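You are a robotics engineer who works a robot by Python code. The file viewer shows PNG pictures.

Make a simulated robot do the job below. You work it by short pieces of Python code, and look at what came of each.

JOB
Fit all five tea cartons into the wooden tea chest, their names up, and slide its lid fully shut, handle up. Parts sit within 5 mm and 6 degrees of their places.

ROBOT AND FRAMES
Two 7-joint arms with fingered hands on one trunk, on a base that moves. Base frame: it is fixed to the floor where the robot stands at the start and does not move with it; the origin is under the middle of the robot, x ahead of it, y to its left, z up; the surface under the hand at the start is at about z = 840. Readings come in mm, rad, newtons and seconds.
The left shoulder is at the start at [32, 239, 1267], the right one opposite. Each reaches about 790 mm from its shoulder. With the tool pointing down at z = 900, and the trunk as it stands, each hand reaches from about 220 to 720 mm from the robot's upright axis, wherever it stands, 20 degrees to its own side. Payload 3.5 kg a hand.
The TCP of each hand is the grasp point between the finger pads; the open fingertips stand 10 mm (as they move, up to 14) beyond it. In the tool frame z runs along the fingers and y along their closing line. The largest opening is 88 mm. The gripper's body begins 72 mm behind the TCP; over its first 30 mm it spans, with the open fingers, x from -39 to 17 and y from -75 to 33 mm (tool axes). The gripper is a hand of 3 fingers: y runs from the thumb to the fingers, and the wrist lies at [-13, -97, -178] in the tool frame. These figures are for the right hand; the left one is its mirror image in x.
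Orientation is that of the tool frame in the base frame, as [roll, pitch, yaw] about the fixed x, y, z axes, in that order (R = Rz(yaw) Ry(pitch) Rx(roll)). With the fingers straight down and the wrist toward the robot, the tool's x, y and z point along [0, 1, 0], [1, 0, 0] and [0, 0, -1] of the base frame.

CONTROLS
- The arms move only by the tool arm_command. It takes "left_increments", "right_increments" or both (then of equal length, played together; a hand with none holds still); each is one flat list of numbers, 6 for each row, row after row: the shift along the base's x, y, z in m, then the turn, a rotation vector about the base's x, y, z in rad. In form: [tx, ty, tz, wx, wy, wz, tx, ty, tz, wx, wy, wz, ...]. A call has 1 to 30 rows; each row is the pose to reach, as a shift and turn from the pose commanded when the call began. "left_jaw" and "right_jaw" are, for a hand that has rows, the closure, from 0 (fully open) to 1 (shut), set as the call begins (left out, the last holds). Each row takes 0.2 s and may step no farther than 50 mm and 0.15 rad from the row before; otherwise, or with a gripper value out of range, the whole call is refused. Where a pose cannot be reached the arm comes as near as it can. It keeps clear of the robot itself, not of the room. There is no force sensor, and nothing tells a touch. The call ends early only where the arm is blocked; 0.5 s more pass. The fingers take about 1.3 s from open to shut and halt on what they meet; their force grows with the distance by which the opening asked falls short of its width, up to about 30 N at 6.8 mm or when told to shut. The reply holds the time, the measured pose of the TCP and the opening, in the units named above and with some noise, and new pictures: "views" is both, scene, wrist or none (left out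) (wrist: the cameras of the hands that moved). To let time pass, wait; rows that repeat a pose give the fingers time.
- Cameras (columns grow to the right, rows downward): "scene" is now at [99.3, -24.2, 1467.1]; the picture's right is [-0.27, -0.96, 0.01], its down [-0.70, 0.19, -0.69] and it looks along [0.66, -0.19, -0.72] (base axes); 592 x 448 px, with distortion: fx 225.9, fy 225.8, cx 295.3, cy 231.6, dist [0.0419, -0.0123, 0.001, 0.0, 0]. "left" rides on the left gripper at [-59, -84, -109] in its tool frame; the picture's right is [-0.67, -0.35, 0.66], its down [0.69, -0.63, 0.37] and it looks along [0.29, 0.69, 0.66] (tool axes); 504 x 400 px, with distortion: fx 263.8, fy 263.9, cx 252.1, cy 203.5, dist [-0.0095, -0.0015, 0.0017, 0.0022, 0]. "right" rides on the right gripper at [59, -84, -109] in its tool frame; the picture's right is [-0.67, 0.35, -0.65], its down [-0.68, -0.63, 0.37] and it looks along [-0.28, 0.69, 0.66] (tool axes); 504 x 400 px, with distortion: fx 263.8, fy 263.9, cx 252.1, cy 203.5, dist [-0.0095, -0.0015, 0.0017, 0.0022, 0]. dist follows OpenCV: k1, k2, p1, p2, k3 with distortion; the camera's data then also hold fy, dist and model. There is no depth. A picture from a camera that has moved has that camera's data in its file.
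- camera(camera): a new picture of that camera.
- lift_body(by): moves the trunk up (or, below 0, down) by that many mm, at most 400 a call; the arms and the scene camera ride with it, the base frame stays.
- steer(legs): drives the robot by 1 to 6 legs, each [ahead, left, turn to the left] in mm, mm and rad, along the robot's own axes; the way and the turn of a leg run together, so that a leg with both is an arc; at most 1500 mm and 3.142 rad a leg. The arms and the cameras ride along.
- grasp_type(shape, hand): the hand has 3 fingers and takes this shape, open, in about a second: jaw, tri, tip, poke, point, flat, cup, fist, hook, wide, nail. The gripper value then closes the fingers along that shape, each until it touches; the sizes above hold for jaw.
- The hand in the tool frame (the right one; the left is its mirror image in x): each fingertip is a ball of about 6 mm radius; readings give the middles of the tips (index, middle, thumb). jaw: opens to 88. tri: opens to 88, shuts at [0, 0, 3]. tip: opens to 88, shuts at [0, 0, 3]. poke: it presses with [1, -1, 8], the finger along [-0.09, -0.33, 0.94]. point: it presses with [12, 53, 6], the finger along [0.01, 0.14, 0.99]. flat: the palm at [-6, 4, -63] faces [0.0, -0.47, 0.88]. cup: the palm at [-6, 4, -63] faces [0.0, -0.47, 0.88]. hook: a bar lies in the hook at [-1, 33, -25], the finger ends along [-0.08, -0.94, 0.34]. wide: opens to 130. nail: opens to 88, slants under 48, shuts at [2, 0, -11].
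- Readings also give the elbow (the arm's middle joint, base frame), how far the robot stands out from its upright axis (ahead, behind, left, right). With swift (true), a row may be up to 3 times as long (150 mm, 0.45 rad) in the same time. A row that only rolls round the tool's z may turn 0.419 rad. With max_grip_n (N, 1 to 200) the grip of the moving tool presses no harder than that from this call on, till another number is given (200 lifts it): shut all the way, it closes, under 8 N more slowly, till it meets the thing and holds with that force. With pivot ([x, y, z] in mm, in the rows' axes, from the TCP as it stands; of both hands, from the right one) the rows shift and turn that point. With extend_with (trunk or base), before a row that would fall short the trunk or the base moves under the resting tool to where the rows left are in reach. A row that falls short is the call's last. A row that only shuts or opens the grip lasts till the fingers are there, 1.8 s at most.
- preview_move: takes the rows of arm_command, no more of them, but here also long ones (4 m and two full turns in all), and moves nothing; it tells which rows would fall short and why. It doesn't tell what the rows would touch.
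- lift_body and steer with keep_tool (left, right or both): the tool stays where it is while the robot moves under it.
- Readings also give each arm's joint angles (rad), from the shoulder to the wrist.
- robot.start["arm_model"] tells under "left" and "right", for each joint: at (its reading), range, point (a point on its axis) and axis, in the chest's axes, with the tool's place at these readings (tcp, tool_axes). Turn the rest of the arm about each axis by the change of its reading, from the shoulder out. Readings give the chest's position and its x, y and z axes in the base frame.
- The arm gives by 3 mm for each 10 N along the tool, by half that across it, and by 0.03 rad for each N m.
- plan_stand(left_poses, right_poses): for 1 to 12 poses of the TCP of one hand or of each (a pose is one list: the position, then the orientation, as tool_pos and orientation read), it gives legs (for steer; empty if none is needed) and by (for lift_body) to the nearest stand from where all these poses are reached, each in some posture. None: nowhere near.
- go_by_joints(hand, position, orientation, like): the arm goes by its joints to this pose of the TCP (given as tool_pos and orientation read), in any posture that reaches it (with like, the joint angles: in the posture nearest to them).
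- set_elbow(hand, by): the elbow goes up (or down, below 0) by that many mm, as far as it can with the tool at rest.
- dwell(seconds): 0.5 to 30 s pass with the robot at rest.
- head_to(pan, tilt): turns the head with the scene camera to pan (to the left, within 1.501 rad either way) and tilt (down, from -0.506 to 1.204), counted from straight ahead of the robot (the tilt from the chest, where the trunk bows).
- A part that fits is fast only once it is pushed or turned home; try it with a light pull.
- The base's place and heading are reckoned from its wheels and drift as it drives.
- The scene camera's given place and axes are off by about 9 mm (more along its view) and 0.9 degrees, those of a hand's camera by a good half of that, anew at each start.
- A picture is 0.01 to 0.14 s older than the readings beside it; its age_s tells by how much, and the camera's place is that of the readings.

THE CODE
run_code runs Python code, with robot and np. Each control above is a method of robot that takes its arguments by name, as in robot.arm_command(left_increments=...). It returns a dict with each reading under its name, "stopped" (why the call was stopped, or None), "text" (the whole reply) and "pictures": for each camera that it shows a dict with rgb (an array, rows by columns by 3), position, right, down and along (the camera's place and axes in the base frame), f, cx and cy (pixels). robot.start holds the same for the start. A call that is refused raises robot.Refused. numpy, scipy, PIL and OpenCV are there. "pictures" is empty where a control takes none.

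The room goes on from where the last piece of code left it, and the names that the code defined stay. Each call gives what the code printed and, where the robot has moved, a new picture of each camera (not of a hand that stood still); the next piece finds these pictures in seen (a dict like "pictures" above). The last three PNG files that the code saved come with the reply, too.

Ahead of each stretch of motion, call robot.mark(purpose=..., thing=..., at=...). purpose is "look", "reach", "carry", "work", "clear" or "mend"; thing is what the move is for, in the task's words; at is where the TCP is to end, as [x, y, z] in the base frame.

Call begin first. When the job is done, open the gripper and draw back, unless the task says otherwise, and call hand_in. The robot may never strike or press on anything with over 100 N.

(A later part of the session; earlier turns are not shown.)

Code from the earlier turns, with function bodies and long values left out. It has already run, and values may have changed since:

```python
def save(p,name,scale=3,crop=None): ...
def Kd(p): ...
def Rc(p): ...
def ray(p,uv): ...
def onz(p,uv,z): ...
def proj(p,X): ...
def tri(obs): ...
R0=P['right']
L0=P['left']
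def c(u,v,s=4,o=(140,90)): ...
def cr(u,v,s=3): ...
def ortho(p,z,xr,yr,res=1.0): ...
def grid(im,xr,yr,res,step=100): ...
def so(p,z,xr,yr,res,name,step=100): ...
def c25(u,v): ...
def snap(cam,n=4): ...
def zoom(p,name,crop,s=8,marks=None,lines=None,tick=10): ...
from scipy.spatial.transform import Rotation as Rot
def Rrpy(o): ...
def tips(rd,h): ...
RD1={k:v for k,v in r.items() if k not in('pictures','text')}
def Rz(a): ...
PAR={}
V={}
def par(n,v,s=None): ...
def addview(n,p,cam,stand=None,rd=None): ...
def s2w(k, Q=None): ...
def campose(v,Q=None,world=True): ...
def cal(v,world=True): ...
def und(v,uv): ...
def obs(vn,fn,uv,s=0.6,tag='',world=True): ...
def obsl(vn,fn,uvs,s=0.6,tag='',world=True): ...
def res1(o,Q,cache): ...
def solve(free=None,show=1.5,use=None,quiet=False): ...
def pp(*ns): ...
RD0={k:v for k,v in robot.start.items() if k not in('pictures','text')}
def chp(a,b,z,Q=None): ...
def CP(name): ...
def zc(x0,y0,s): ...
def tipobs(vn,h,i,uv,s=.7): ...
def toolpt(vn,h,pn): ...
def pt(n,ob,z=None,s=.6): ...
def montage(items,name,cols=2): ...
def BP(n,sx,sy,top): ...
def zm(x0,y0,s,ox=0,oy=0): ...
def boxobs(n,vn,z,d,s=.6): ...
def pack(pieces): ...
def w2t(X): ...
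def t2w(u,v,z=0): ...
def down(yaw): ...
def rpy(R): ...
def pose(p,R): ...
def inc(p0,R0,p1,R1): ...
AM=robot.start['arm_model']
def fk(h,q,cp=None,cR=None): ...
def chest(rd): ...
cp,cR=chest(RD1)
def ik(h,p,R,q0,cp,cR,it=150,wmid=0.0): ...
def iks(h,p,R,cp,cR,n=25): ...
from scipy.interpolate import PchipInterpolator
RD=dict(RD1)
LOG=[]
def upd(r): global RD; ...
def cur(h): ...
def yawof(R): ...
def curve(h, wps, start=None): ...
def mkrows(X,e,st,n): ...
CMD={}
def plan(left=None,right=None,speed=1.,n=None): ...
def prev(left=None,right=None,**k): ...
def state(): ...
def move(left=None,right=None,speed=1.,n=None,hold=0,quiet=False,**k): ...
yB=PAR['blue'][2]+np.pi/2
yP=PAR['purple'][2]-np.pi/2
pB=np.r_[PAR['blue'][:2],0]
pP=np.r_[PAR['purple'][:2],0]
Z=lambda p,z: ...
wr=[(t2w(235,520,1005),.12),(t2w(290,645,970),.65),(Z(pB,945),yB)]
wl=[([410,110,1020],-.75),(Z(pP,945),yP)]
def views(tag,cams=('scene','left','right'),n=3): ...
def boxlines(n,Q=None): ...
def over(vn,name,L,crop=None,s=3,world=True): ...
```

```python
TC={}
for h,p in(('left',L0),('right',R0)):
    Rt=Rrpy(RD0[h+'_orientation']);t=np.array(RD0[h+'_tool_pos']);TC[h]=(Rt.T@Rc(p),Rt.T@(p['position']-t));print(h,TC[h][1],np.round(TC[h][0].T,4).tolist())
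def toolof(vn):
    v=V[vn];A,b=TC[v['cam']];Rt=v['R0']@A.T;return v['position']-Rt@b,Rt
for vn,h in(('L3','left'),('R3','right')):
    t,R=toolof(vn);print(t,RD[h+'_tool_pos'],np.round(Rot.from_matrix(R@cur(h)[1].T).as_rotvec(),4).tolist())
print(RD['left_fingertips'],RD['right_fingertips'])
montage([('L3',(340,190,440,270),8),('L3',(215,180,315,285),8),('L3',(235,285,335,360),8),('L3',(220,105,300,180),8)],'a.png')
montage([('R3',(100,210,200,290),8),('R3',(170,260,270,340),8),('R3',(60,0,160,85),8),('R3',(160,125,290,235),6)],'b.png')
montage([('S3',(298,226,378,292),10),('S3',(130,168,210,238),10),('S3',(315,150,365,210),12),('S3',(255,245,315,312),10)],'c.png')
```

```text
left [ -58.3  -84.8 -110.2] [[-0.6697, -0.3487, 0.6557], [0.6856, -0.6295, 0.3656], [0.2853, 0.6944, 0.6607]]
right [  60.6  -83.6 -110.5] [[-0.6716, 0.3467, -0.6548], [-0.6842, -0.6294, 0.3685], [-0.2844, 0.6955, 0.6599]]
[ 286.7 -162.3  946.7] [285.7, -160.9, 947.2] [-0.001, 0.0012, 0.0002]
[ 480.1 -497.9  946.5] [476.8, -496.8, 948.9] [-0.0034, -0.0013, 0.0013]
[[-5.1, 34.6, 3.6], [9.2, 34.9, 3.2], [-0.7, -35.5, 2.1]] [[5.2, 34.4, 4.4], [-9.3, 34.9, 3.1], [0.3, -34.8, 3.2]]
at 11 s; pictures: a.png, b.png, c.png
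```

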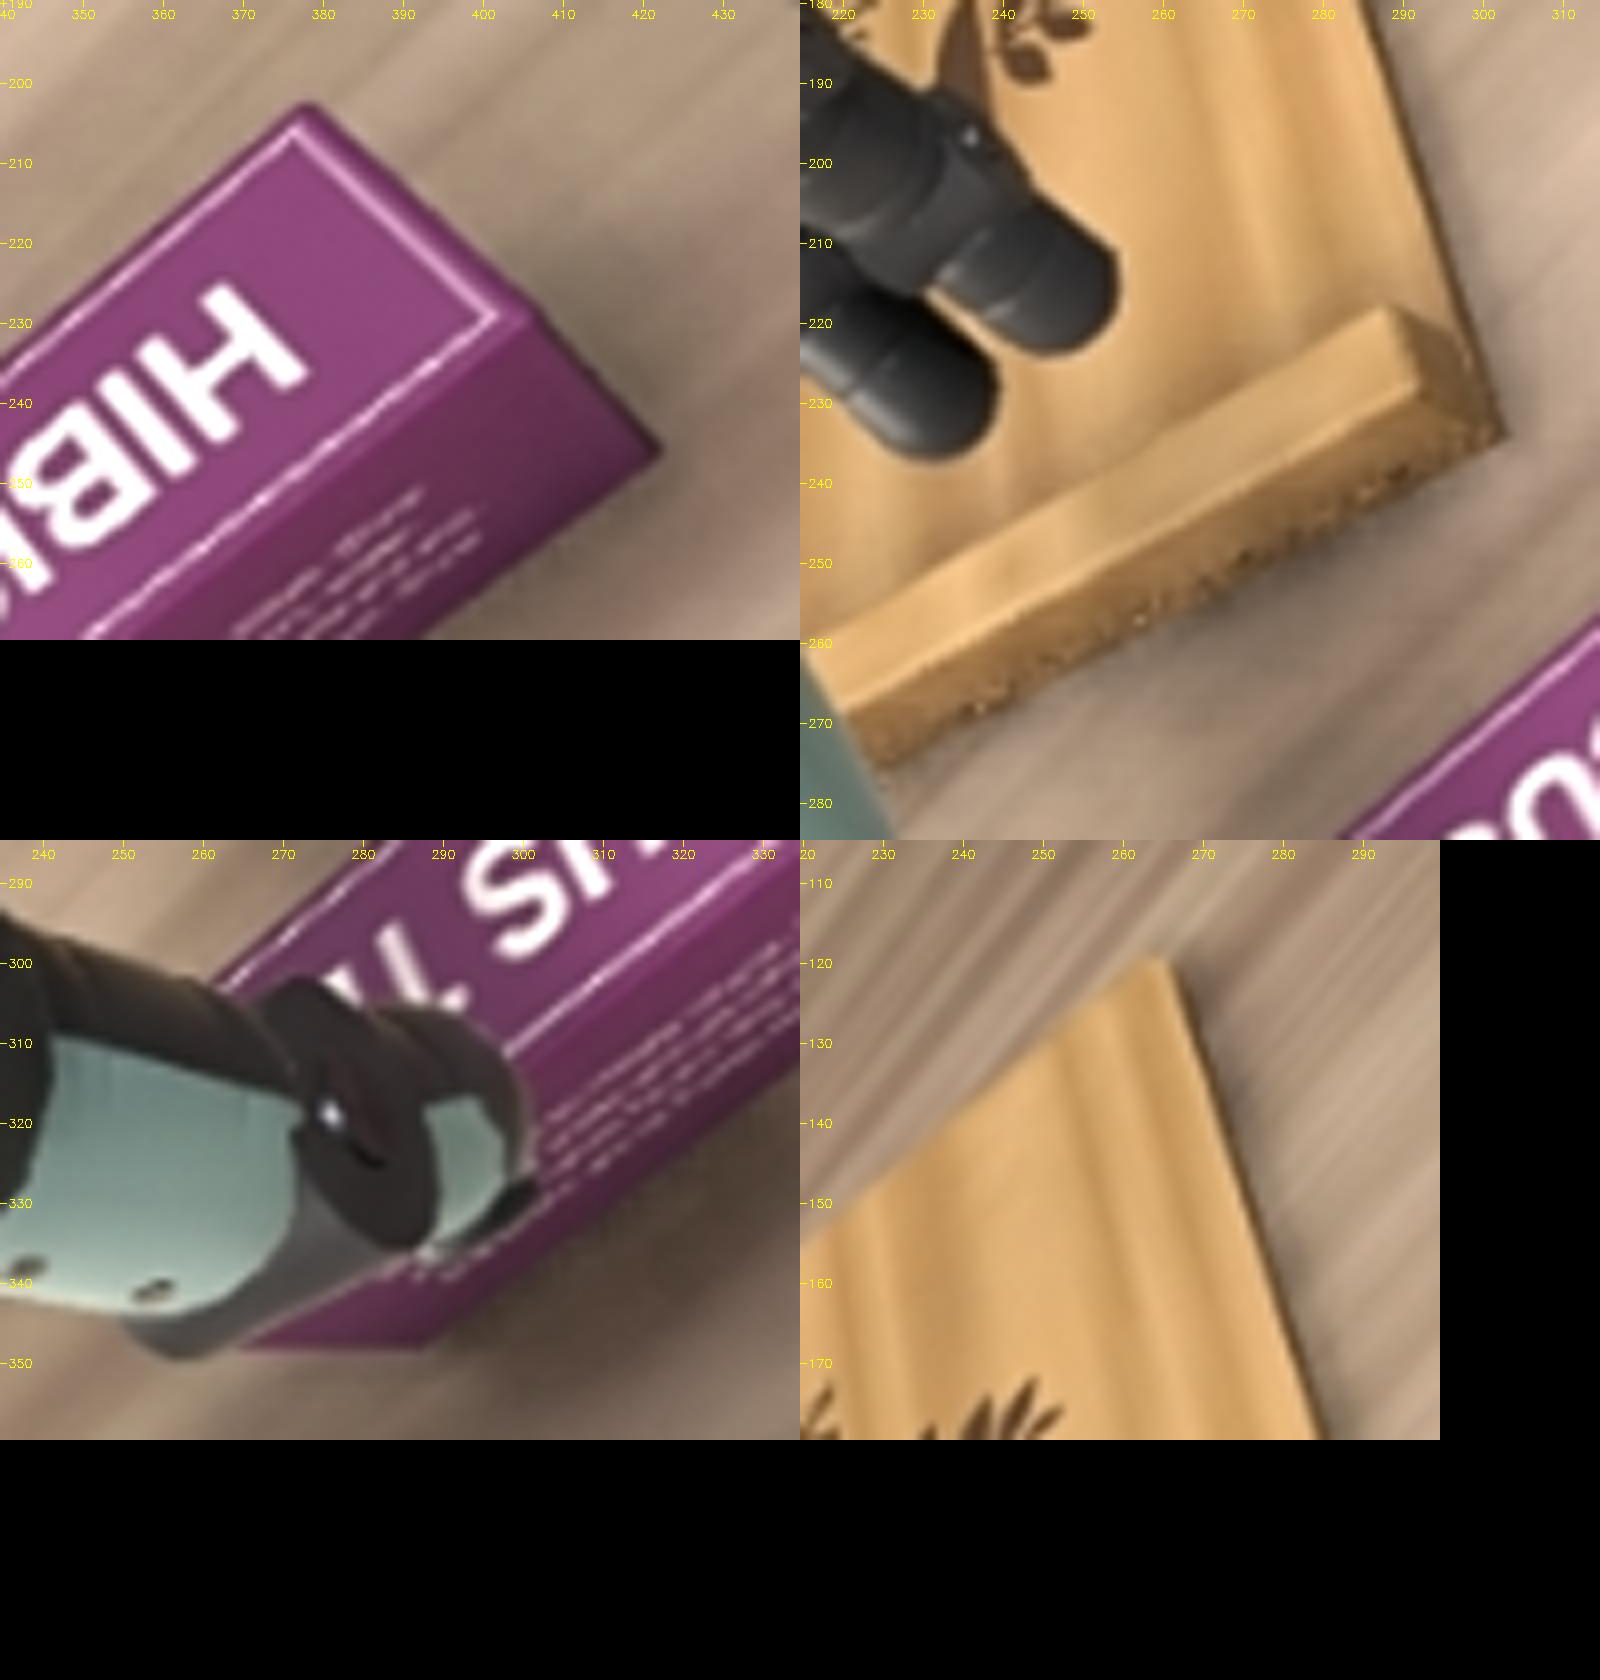

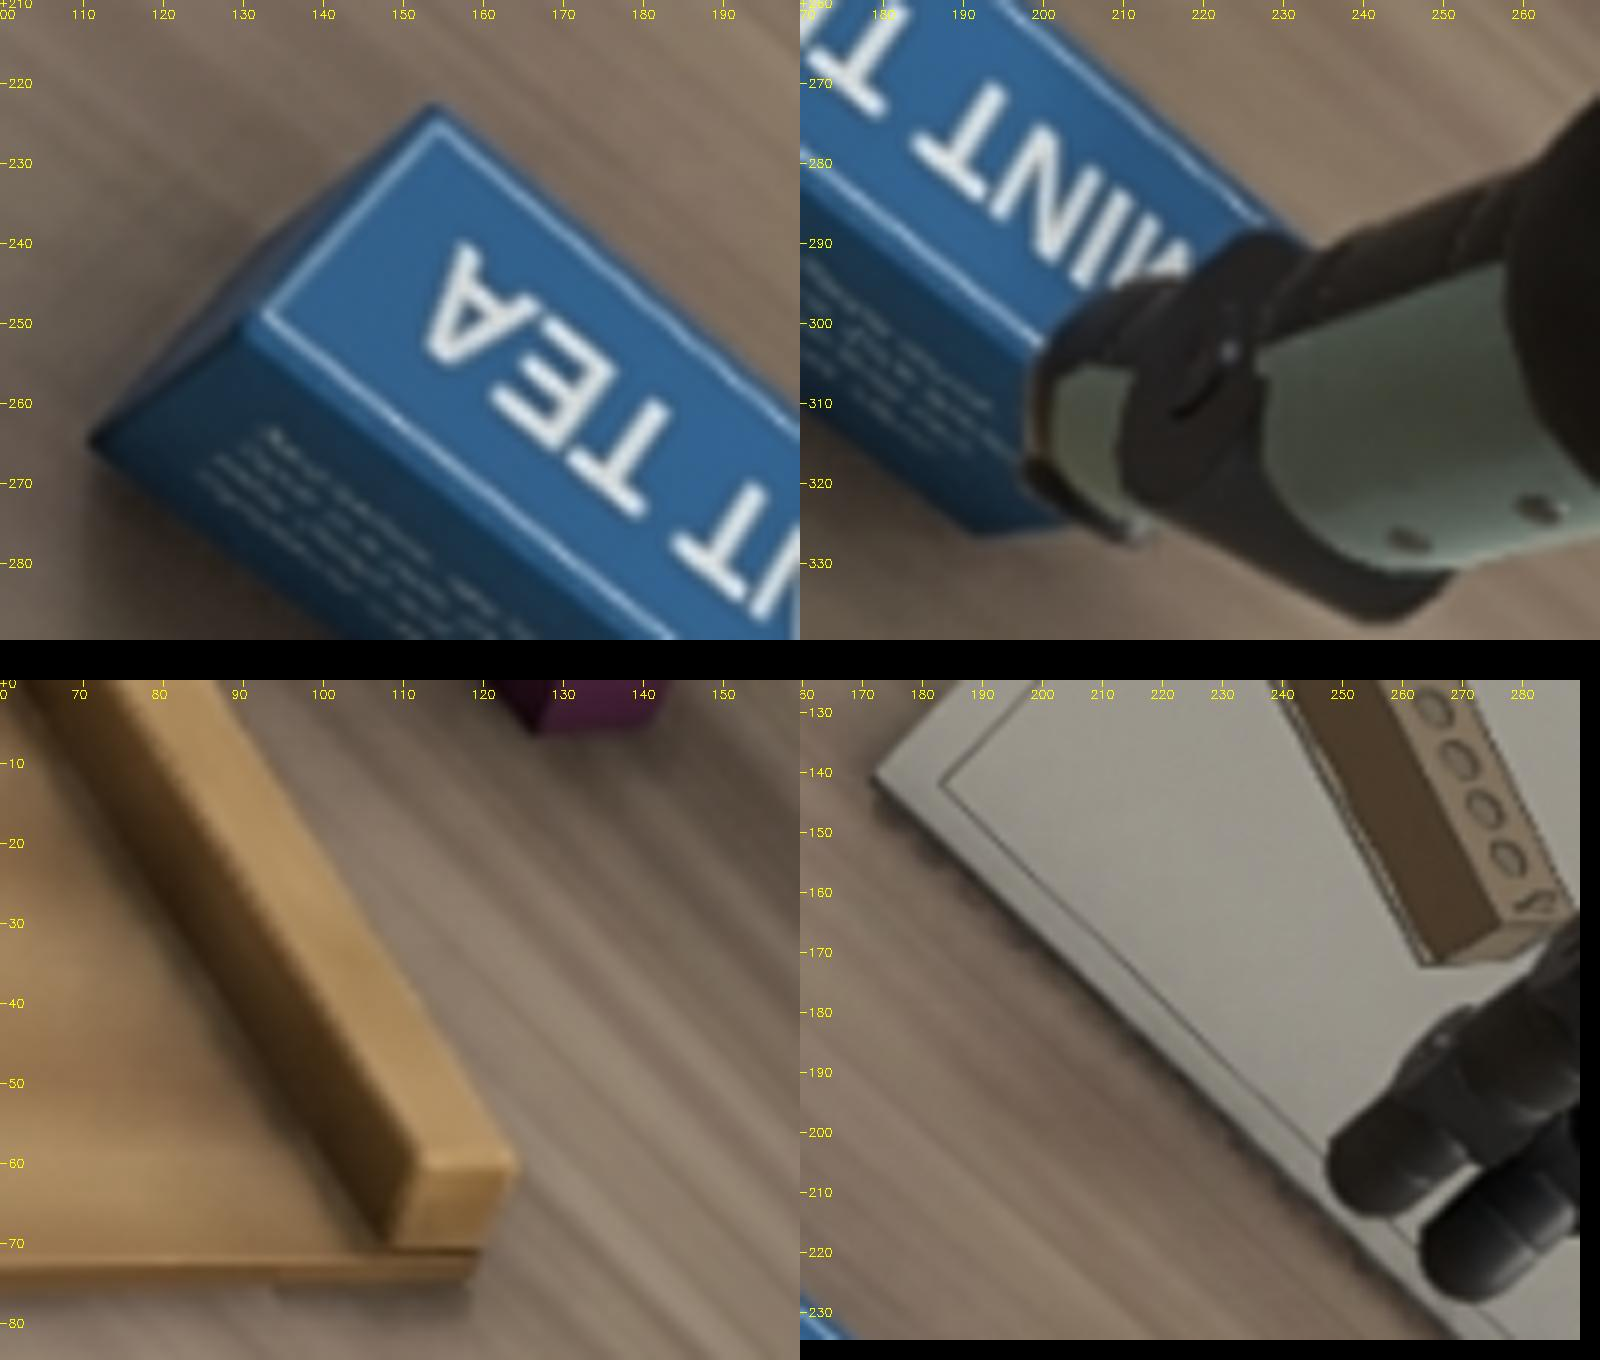

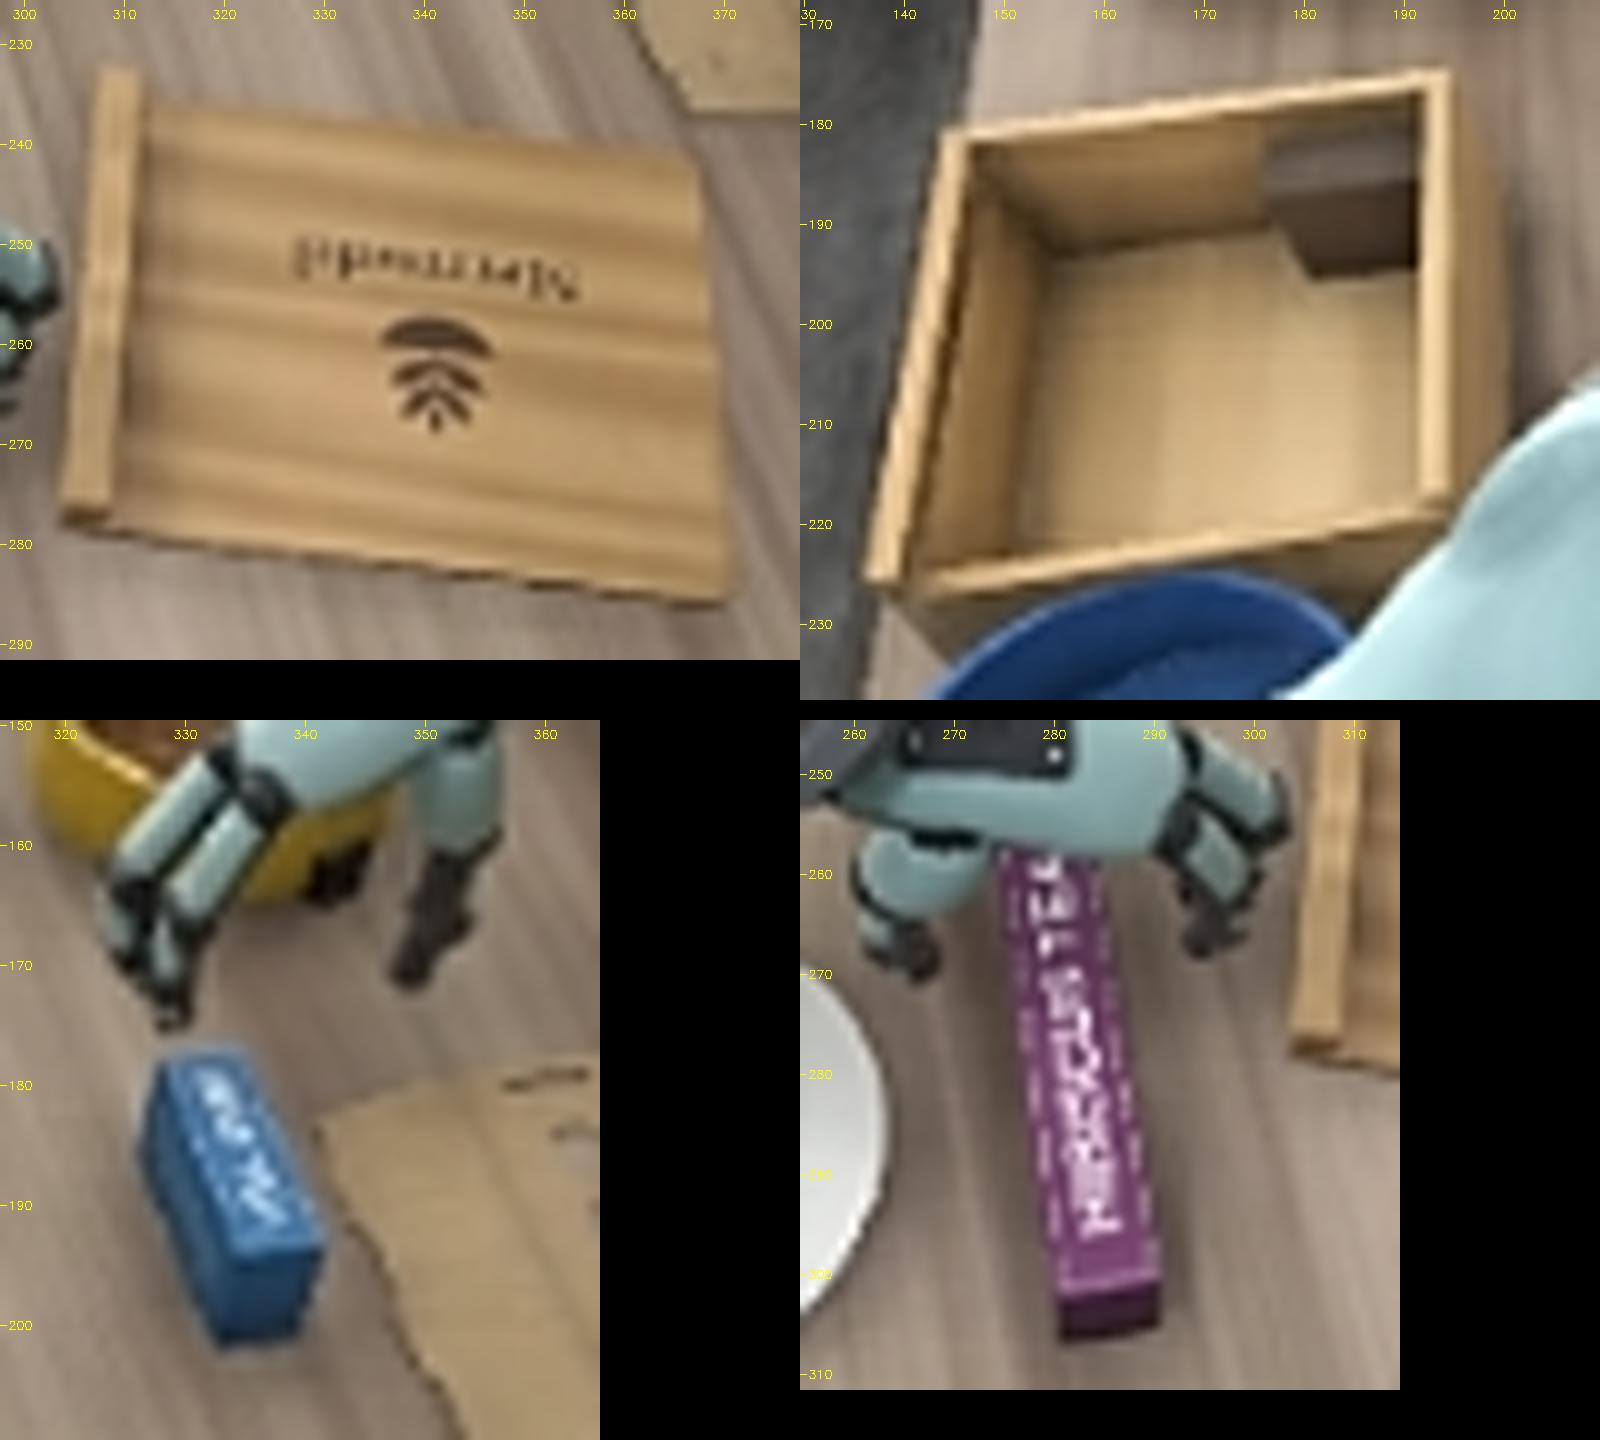

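```python
r=upd(robot.dwell(seconds=0.5));state()
views('3b',('left','right'),1)
for vn,h in(('L3b','left'),('R3b','right')):
    t,R=toolof(vn);print(t,RD[h+'_tool_pos'],np.round(Rot.from_matrix(R@cur(h)[1].T).as_rotvec(),4).tolist(),V[vn]['position']-V[vn[:2]]['position'])
print(RD['left_fingertips'],RD['right_fingertips'])
```

```text
left [ 286.  -161.   947.1] yaw -1.974 tilt [-0.002 -0.001  0.   ] w 57.2 q [0.86, 0.045, -0.995, 1.578, 1.581, -1.574, -0.141] el [257.2, 195.5, 1064.6]
right [ 476.8 -497.   948.5] yaw 1.208 tilt [-0.01   0.006 -0.   ] w 57.9 q [0.693, 0.71, 0.49, 0.773, 1.74, -2.309, -0.833] el [217.5, -421.3, 1116.4]
t 11.0 base [-1.7, 6.5, 0.0] chest [-15.7, -2.9, 1264.1] [0.9992, 0.0001, -0.0391] trunk [-340.0, 115.0] out [515.0, 230.0, 302.0, 648.0]
[ 287.  -162.3  946.7] [286.0, -161.0, 947.1] [-0.0007, 0.0013, 0.0003] [ 0.3 -0.1  0. ]
[ 480.2 -498.   946.1] [476.8, -497.0, 948.5] [-0.003, -0.0002, 0.0013] [ 0.2 -0.2 -0.3]
[[-5.1, 34.6, 3.6], [9.2, 34.9, 3.2], [-0.7, -35.5, 2.1]] [[5.2, 34.4, 4.4], [-9.3, 34.9, 3.1], [0.3, -34.8, 3.2]]
at 11 s; pictures: scene
```

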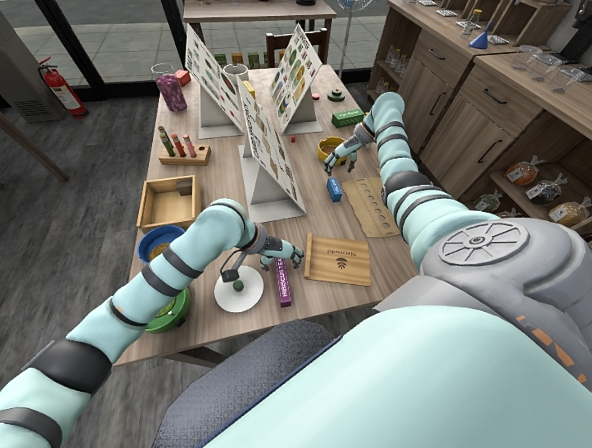

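```python
from scipy.ndimage import map_coordinates, gaussian_filter1d
def edge(vn,fn,t0=.05,t1=.95,search=3.,sign=0,world=True,s=.5,tag='',add=True,off=0.,ridge=0,nseg=3,ch=None,verbose=True):
    # finds the image edge near the projected model segment; adds nseg points
    p=cal(vn,world);A,B=fn(PAR);im=p['rgb'].astype(float);H,W=im.shape[:2]
    pts=[];offs=[];sts=[]
    for k in range(nseg):
        a=t0+(t1-t0)*k/nseg;b=t0+(t1-t0)*(k+1)/nseg
        ln=np.linalg.norm(np.diff(proj(p,np.array([A+(B-A)*a,A+(B-A)*b])),axis=0))
        ts=np.linspace(a,b,max(5,int(ln*1.5)));uv=proj(p,A+np.outer(ts,B-A))
        ok=(uv[:,0]>2)&(uv[:,0]<W-3)&(uv[:,1]>2)&(uv[:,1]<H-3)
        if ok.sum()<4: continue
        uv=uv[ok];d=uv[-1]-uv[0];d/=np.linalg.norm(d);nn=np.array([-d[1],d[0]])
        o=np.arange(-search-2,search+2.01,.1)+off;G=uv[:,None,:]+o[None,:,None]*nn
        pr=np.stack([map_coordinates(im[...,c_],[G[...,1],G[...,0]],order=3,mode='nearest').mean(0) for c_ in range(3)],1)
        if ch is not None: pr=(pr@np.array(ch,float))[:,None]
        if ridge: g=-ridge*gaussian_filter1d(pr.mean(1),6,order=2)*100
        else:
            g=gaussian_filter1d(pr,4,axis=0,order=1)*10;g=np.linalg.norm(g,axis=1)/np.sqrt(g.shape[1]) if sign==0 else sign*g.mean(1)
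        m=np.abs(o-off)<=search;i=np.argmax(np.where(m,g,-1e9))
        if not(m[i-1] and m[i+1]): continue
        pts.append(uv[len(uv)//2]+o[i]*nn);offs.append(round(float(o[i]),1));sts.append(int(g[i]))
    if verbose: print('  ',vn,tag,offs,sts)
    if add and pts: obsl(vn,fn,pts,s,tag,world)
    return pts
def seg(f,g): return lambda Q:np.array([f(Q),g(Q)])
def BK(n,k): return BP(n,1 if k[0]=='F' else -1,1 if k[1]=='L' else -1,1 if k[2]=='t' else 0)
def bseg(n,a,b): return seg(BK(n,a),BK(n,b))
def tipobs2(vn,i,uv,s=.7):
    t,R=toolof(vn);h=V[vn]['cam'];X=t+R@np.array(V[vn]['rd'][h+'_fingertips'][i]);obs(vn,lambda Q,X=X:X,uv,s,tag='tip%s%d'%(h,i),world=False)
z=zm(340,190,8);boxobs('purple','L3',z,dict(NRt=(308,97),NLt=(532,312),NLb=(665,450)))
boxobs('purple','L3',zm(235,285,8,0,840),dict(FLb=(428,1351)))
z=zm(215,180,8,800);tipobs2('L3',0,z(1053,289));tipobs2('L3',1,z(933,396))
boxobs('blue','R3',zm(100,210,8),dict(NLt=(435,100),NRt=(243,322),NRb=(85,443)))
boxobs('blue','R3',zm(170,260,8,800),dict(FRb=(978,540)))
boxobs('purple','R3',zm(60,0,8,0,680),dict(FRb=(537,737),FLb=(655,728)))
z=zm(160,125,6,800,680);tipobs2('R3',0,z(1376,1167));tipobs2('R3',1,z(1470,1252))
boxobs('blue','S3',zm(315,150,12,0,720),dict(FLt=(158,1052),FRt=(245,1042),NRt=(327,1240),NLt=(238,1252),NLb=(218,1350),NRb=(300,1340),FLb=(137,1150)))
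boxobs('purple','S3',zm(255,245,10,800,720),dict(NLt=(1056,1295),NRt=(1160,1283),NLb=(1058,1342),NRb=(1160,1328)))
z=zm(130,168,10,800)
for n,q in dict(FLt=(943,130),FRt=(1448,68),NRt=(1450,500),NLt=(863,580),FLi=(1055,258),bNLb=(1310,277),bNLt=(1265,195)).items(): obs('S3',CP(n),z(*q),tag=n)
par('lid',[255,-330,-2.25]);par('lidd',[176,146,4,12,15,138],[20,20,2,5,8,20])
def lidloc(k,Q):
    L,W,t,hw,hh,hl=Q['lidd'];sy=1 if k[-2]=='L' else -1
    if k[0]=='h': return np.array([-L/2+(hw if k[1]=='F' else 0),sy*hl/2,t+(hh if k[-1]=='t' else 0)])
    return np.array([L/2 if k[0]=='F' else -L/2,sy*W/2,t if k[-1]=='t' else 0])
def LP(k): return lambda Q:Rz(Q['lid'][2])@lidloc(k,Q)+np.r_[Q['lid'][:2],Q['zt'][0]]
def lidobs(vn,z,d,s=.6):
    for k,q in d.items(): obs(vn,LP(k),z(*q),s,'lid'+k)
lidobs('S3',zm(298,226,10),dict(FLt=(697,160),FRt=(735,598),NRb=(62,525),hNLt=(100,66),hFLt=(140,68),hNRt=(63,503),hFRt=(110,507)))
lidobs('L3',zm(215,180,8,800),dict(hFRt=(1385,306),hNRt=(1417,385),NRb=(1510,437)));lidobs('L3',zm(220,105,8,800,840),dict(FRt=(1160,952)),1.2)
lidobs('R3',zm(60,0,8,0,680),dict(hFLt=(420,1160),hNLt=(516,1163),hFLb=(388,1245),hNLb=(482,1247),NLt=(478,1260),NLb=(470,1280)))
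lidobs('S0',zm(365,290,10,850,650),dict(FLt=(1410,905)));lidobs('S1',zm(200,270,8,0,650),dict(FLt=(578,722),hFLt=(125,888),hNLt=(92,902)))
pt('signc2',[('R3',zm(160,125,6,800,680)(872,778)),('S3',zm(100,100,4)(826,457))],s=1)
solve()
edge('L3',bseg('purple','NRt','FRt'),.03,.7,tag='pRt');edge('L3',bseg('purple','NLb','FLb'),tag='pLb');edge('L3',bseg('purple','NRt','NLt'),tag='pNt',nseg=2)
edge('R3',bseg('blue','NLt','FLt'),.05,.85,tag='bLt');edge('R3',bseg('blue','NRb','FRb'),tag='bRb');edge('R3',bseg('blue','NRt','FRt'),.05,.8,search=1.5,tag='bRt')
solve();pp('scene','left','right','zt','ch','chd','blk','lid','lidd','purple','purple_d','blue','blue_d')
```

```text
res R1 tipright2 [ 4.4 -4.3]
  res L1 tipleft2 [-5.1 -3.4]
cost 144.5 n 372
   L3 pRt [-1.0, -0.8, -0.7] [68, 62, 56]
   L3 pLb [0.2, 0.3, 0.3] [23, 19, 5]
   L3 pNt [] []
   R3 bLt [1.5, 1.5, 1.5] [37, 36, 32]
   R3 bRb [0.5, 0.5, 0.5] [6, 8, 10]
   R3 bRt [] []
  res R1 tipright2 [ 4.3 -4.2]
  res L1 tipleft2 [-4.9 -3.3]
cost 153.9 n 384
scene [ 5.6093 -2.2383 -1.5403 -0.0029  0.0236  0.0108] +- [1.007 1.436 0.598 0.002 0.001 0.001]
left [ 3.4724 -5.0829  0.9363 -0.0031 -0.0125  0.0042] +- [0.429 0.5   0.649 0.002 0.002 0.002]
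right [ 1.3971  4.7288  4.465   0.0038 -0.0015  0.002 ] +- [0.323 0.329 0.543 0.001 0.001 0.001]
zt [840.402] +- [0.474]
ch [693.352   8.85   -0.342] +- [0.806 0.395 0.002]
chd [184.996 156.378  61.083   8.479   6.466  50.085   7.562] +- [0.821 0.528 0.701 0.531 0.96  0.929 0.521]
blk [27.032 55.406 40.278] +- [0.784 0.656 0.71 ]
lid [ 260.045 -341.706   -2.242] +- [0.415 0.565 0.004]
lidd [191.168 146.509   4.488  12.284  14.951 145.145] +- [1.063 0.809 0.64  0.44  0.628 0.777]
purple [ 286.744 -163.579   -0.397] +- [0.238 0.345 0.003]
purple_d [137.882  25.548  41.24 ] +- [0.467 0.383 0.824]
blue [ 480.646 -497.401   -0.367] +- [0.356 0.295 0.004]
blue_d [82.297 25.543 41.089] +- [0.478 0.348 0.594]
at 11 s; pictures: none, as the robot has not moved
```

```python
def sync(*vns):
    for vn in vns: CMD[V[vn]['cam']]=toolof(vn)
sync('L3b','R3b')
yB=PAR['blue'][2]+np.pi/2;yP=PAR['purple'][2]-np.pi/2
pB=Z(PAR['blue'],877);pP=Z(PAR['purple'],877)
prev(left=[(pP,yP)],right=[(pB,yB)],speed=.5)
robot.mark(purpose="reach",thing="mint tea carton and hibiscus tea carton",at=[float(x) for x in pB])
r=move(left=[(pP,yP)],right=[(pB,yB)],speed=.5)
views('4',('left','right'),2)
for vn in('L4','R4'):
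    t,R=toolof(vn);y=yawof(R);print(t,round(y,4),np.round(Rot.from_matrix(down(y).T@R).as_rotvec(),4).tolist())
print(pP,yP,pB,yB)
over('L4','a.png',boxlines('purple'));over('R4','b.png',boxlines('blue'))
```

```text
5 rows; every row is in reach
left fingertips at the last pose, as now bent (base frame): [[267.0, -193.0, 873.0], [279.0, -199.0, 875.0], [298.0, -131.0, 876.0]]
right fingertips at the last pose, as now bent (base frame): [[486.0, -462.0, 874.0], [500.0, -466.0, 875.0], [466.0, -528.0, 875.0]]
left err [-1.7  2.   1.3] [-0.001  0.002 -0.006]
right err [-2.4  1.9 -0.7] [-0.     0.001 -0.002]
["left joints allow a turn about the tool's z of: [0.873, -1.047]", "right joints allow a turn about the tool's z of: [3.665, 0.0]"]
left [ 285.  -161.6  878.3] yaw -1.974 tilt [-0.002 -0.001  0.   ] w 57.2 q [0.754, 0.009, -1.04, 1.419, 1.47, -1.438, -0.349] el [229.0, 191.6, 1045.3]
right [ 478.2 -495.5  876.3] yaw 1.201 tilt [0.001 0.001 0.   ] w 57.9 q [0.742, 0.705, 0.452, 0.463, 1.506, -1.977, -1.22] el [232.1, -418.9, 1123.3]
t 12.5 base [-1.7, 6.5, 0.0] chest [-15.8, -2.8, 1264.1] [0.9992, 0.0001, -0.039] trunk [-340.0, 115.0] out [515.0, 230.0, 302.0, 641.0]
[ 284.3 -164.8  876.7] -1.9746 [-0.0024, -0.0034, 0.0]
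[ 481.1 -497.7  875.3] 1.202 [0.0023, -0.0005, -0.0]
[ 286.7 -163.6  877. ] -1.9678010685482934 [ 480.6 -497.4  877. ] 1.2033109024381752
at 13 s; pictures: scene, right, left, a.png, b.png
```

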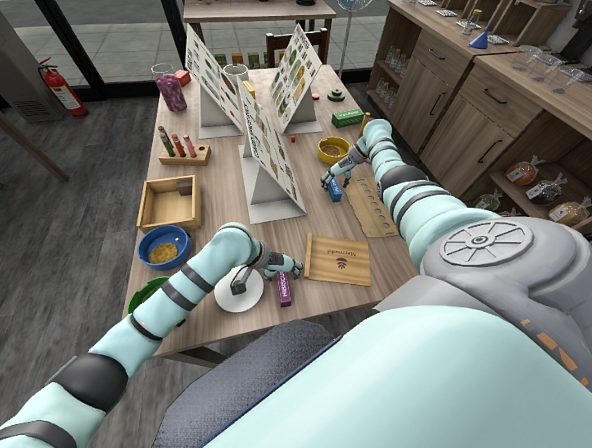

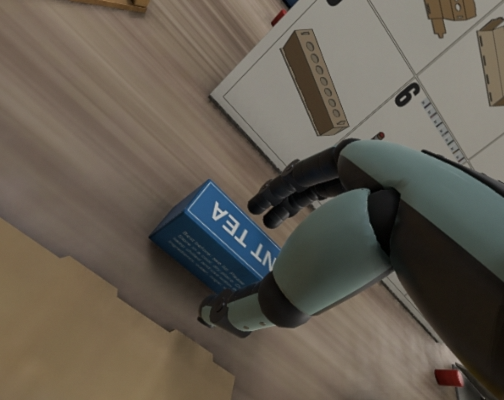

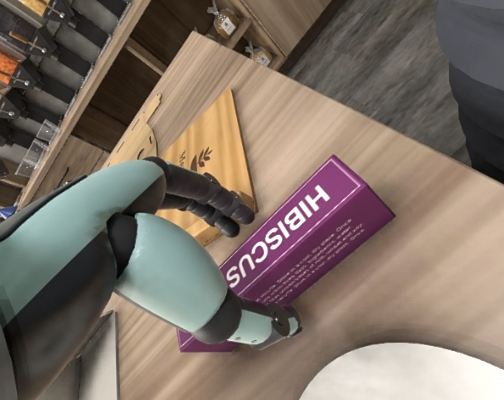

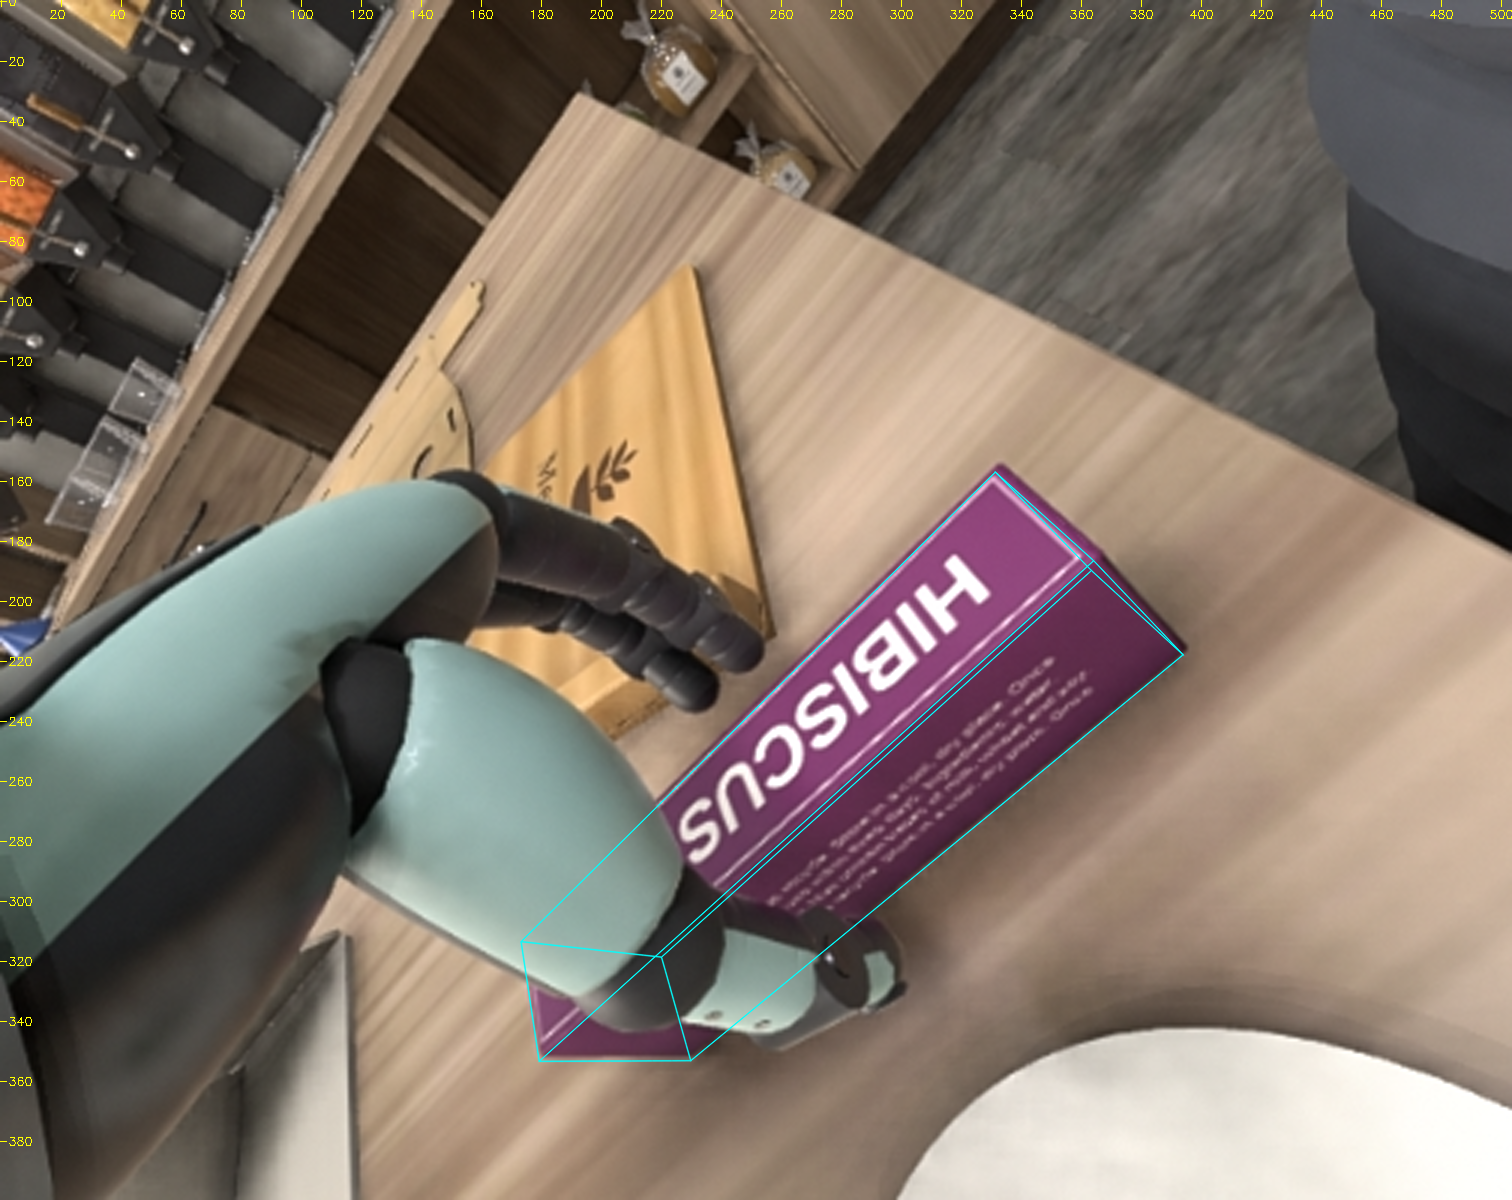

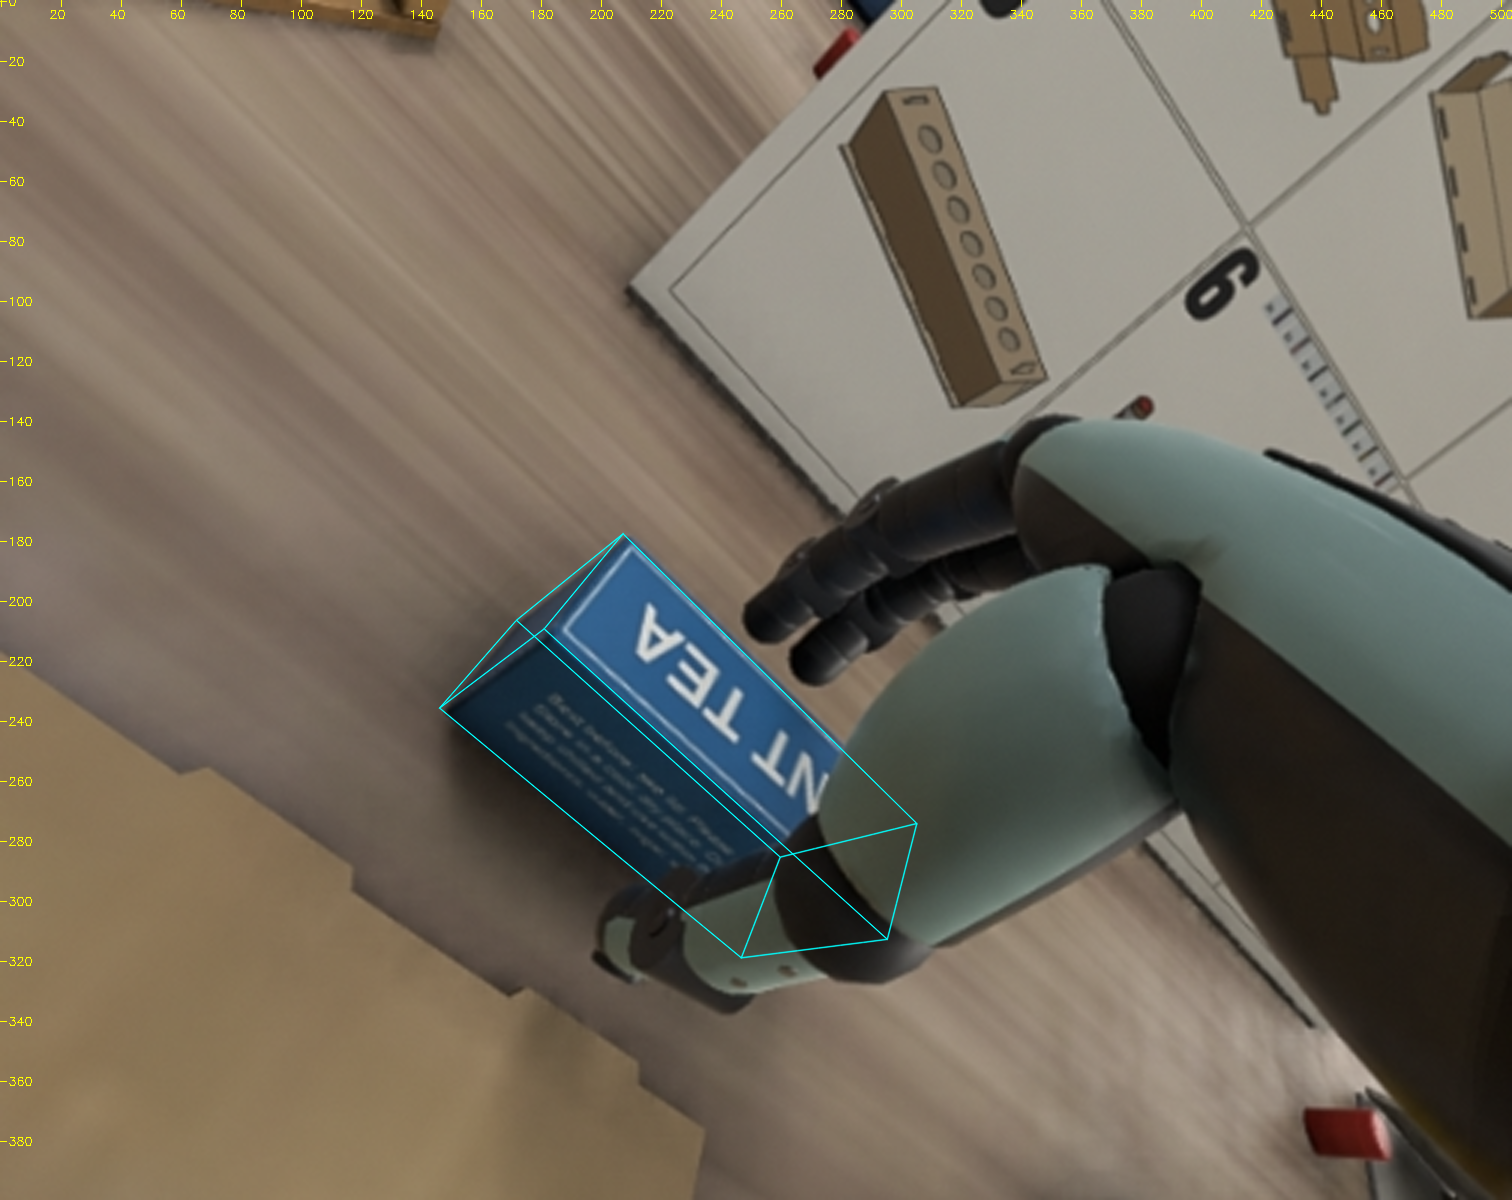

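```python
robot.mark(purpose="reach",thing="grip the mint and hibiscus tea cartons",at=[float(x) for x in pB])
r=upd(robot.arm_command(left_increments=[0.]*6,right_increments=[0.]*6,left_jaw=1.,right_jaw=1.,max_grip_n=15));state()
print(RD['left_fingertips'],RD['right_fingertips'])
views('5',('left','right'),3)
for vn in('L1','L3','L4','L5','R1','R3','R4','R5'):
    v=V[vn];h=v['cam'];Rt=Rrpy(v['rd'][h+'_orientation']);t=np.array(v['rd'][h+'_tool_pos'])
    print(vn,Rt.T@(v['position']-t),np.round(Rot.from_matrix(Rt.T@v['R0']@TC[h][0].T).as_rotvec(),4).tolist())
over('L5','a.png',boxlines('purple'),(150,130,420,370),5);over('R5','b.png',boxlines('blue'),(120,150,340,340),6)
```

```text
left [ 285.1 -161.6  878.4] yaw -1.974 tilt [-0.002 -0.001  0.   ] w 19.6 q [0.754, 0.009, -1.04, 1.419, 1.47, -1.438, -0.349] el [229.0, 191.6, 1045.3]
right [ 478.3 -495.6  876.3] yaw 1.201 tilt [ 0.001 -0.001 -0.   ] w 20.2 q [0.74, 0.705, 0.452, 0.464, 1.508, -1.977, -1.218] el [232.1, -418.9, 1123.3]
t 14.8 base [-1.7, 6.5, 0.0] chest [-15.8, -2.9, 1264.1] [0.9992, 0.0001, -0.039] trunk [-340.0, 115.0] out [512.0, 230.0, 302.0, 641.0]
[[-5.6, 15.3, 4.1], [9.4, 14.4, 2.5], [0.7, -19.1, 2.3]] [[4.1, 14.2, 2.9], [-10.0, 15.3, 2.5], [0.2, -18.2, 2.9]]
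L1 [ -58.3  -84.7 -110.2] [0.0009, -0.0003, -0.0001]
L3 [ -56.8  -84.  -109.7] [-0.0013, -0.0007, -0.0002]
L4 [ -57.3  -81.8 -108.7] [-0.0008, -0.0024, 0.0008]
L5 [ -57.3  -81.7 -108.6] [-0.0005, -0.0022, 0.0006]
R1 [  60.7  -83.7 -110.3] [-0.001, -0.0005, 0.0]
R3 [  57.2  -83.2 -108.2] [0.0028, -0.0024, -0.0013]
R4 [  57.2  -84.5 -109.5] [0.0017, -0.0015, -0.0008]
R5 [  57.1  -84.4 -109.6] [0.0016, 0.0001, -0.0007]
at 15 s; pictures: scene, right, left, a.png, b.png
```

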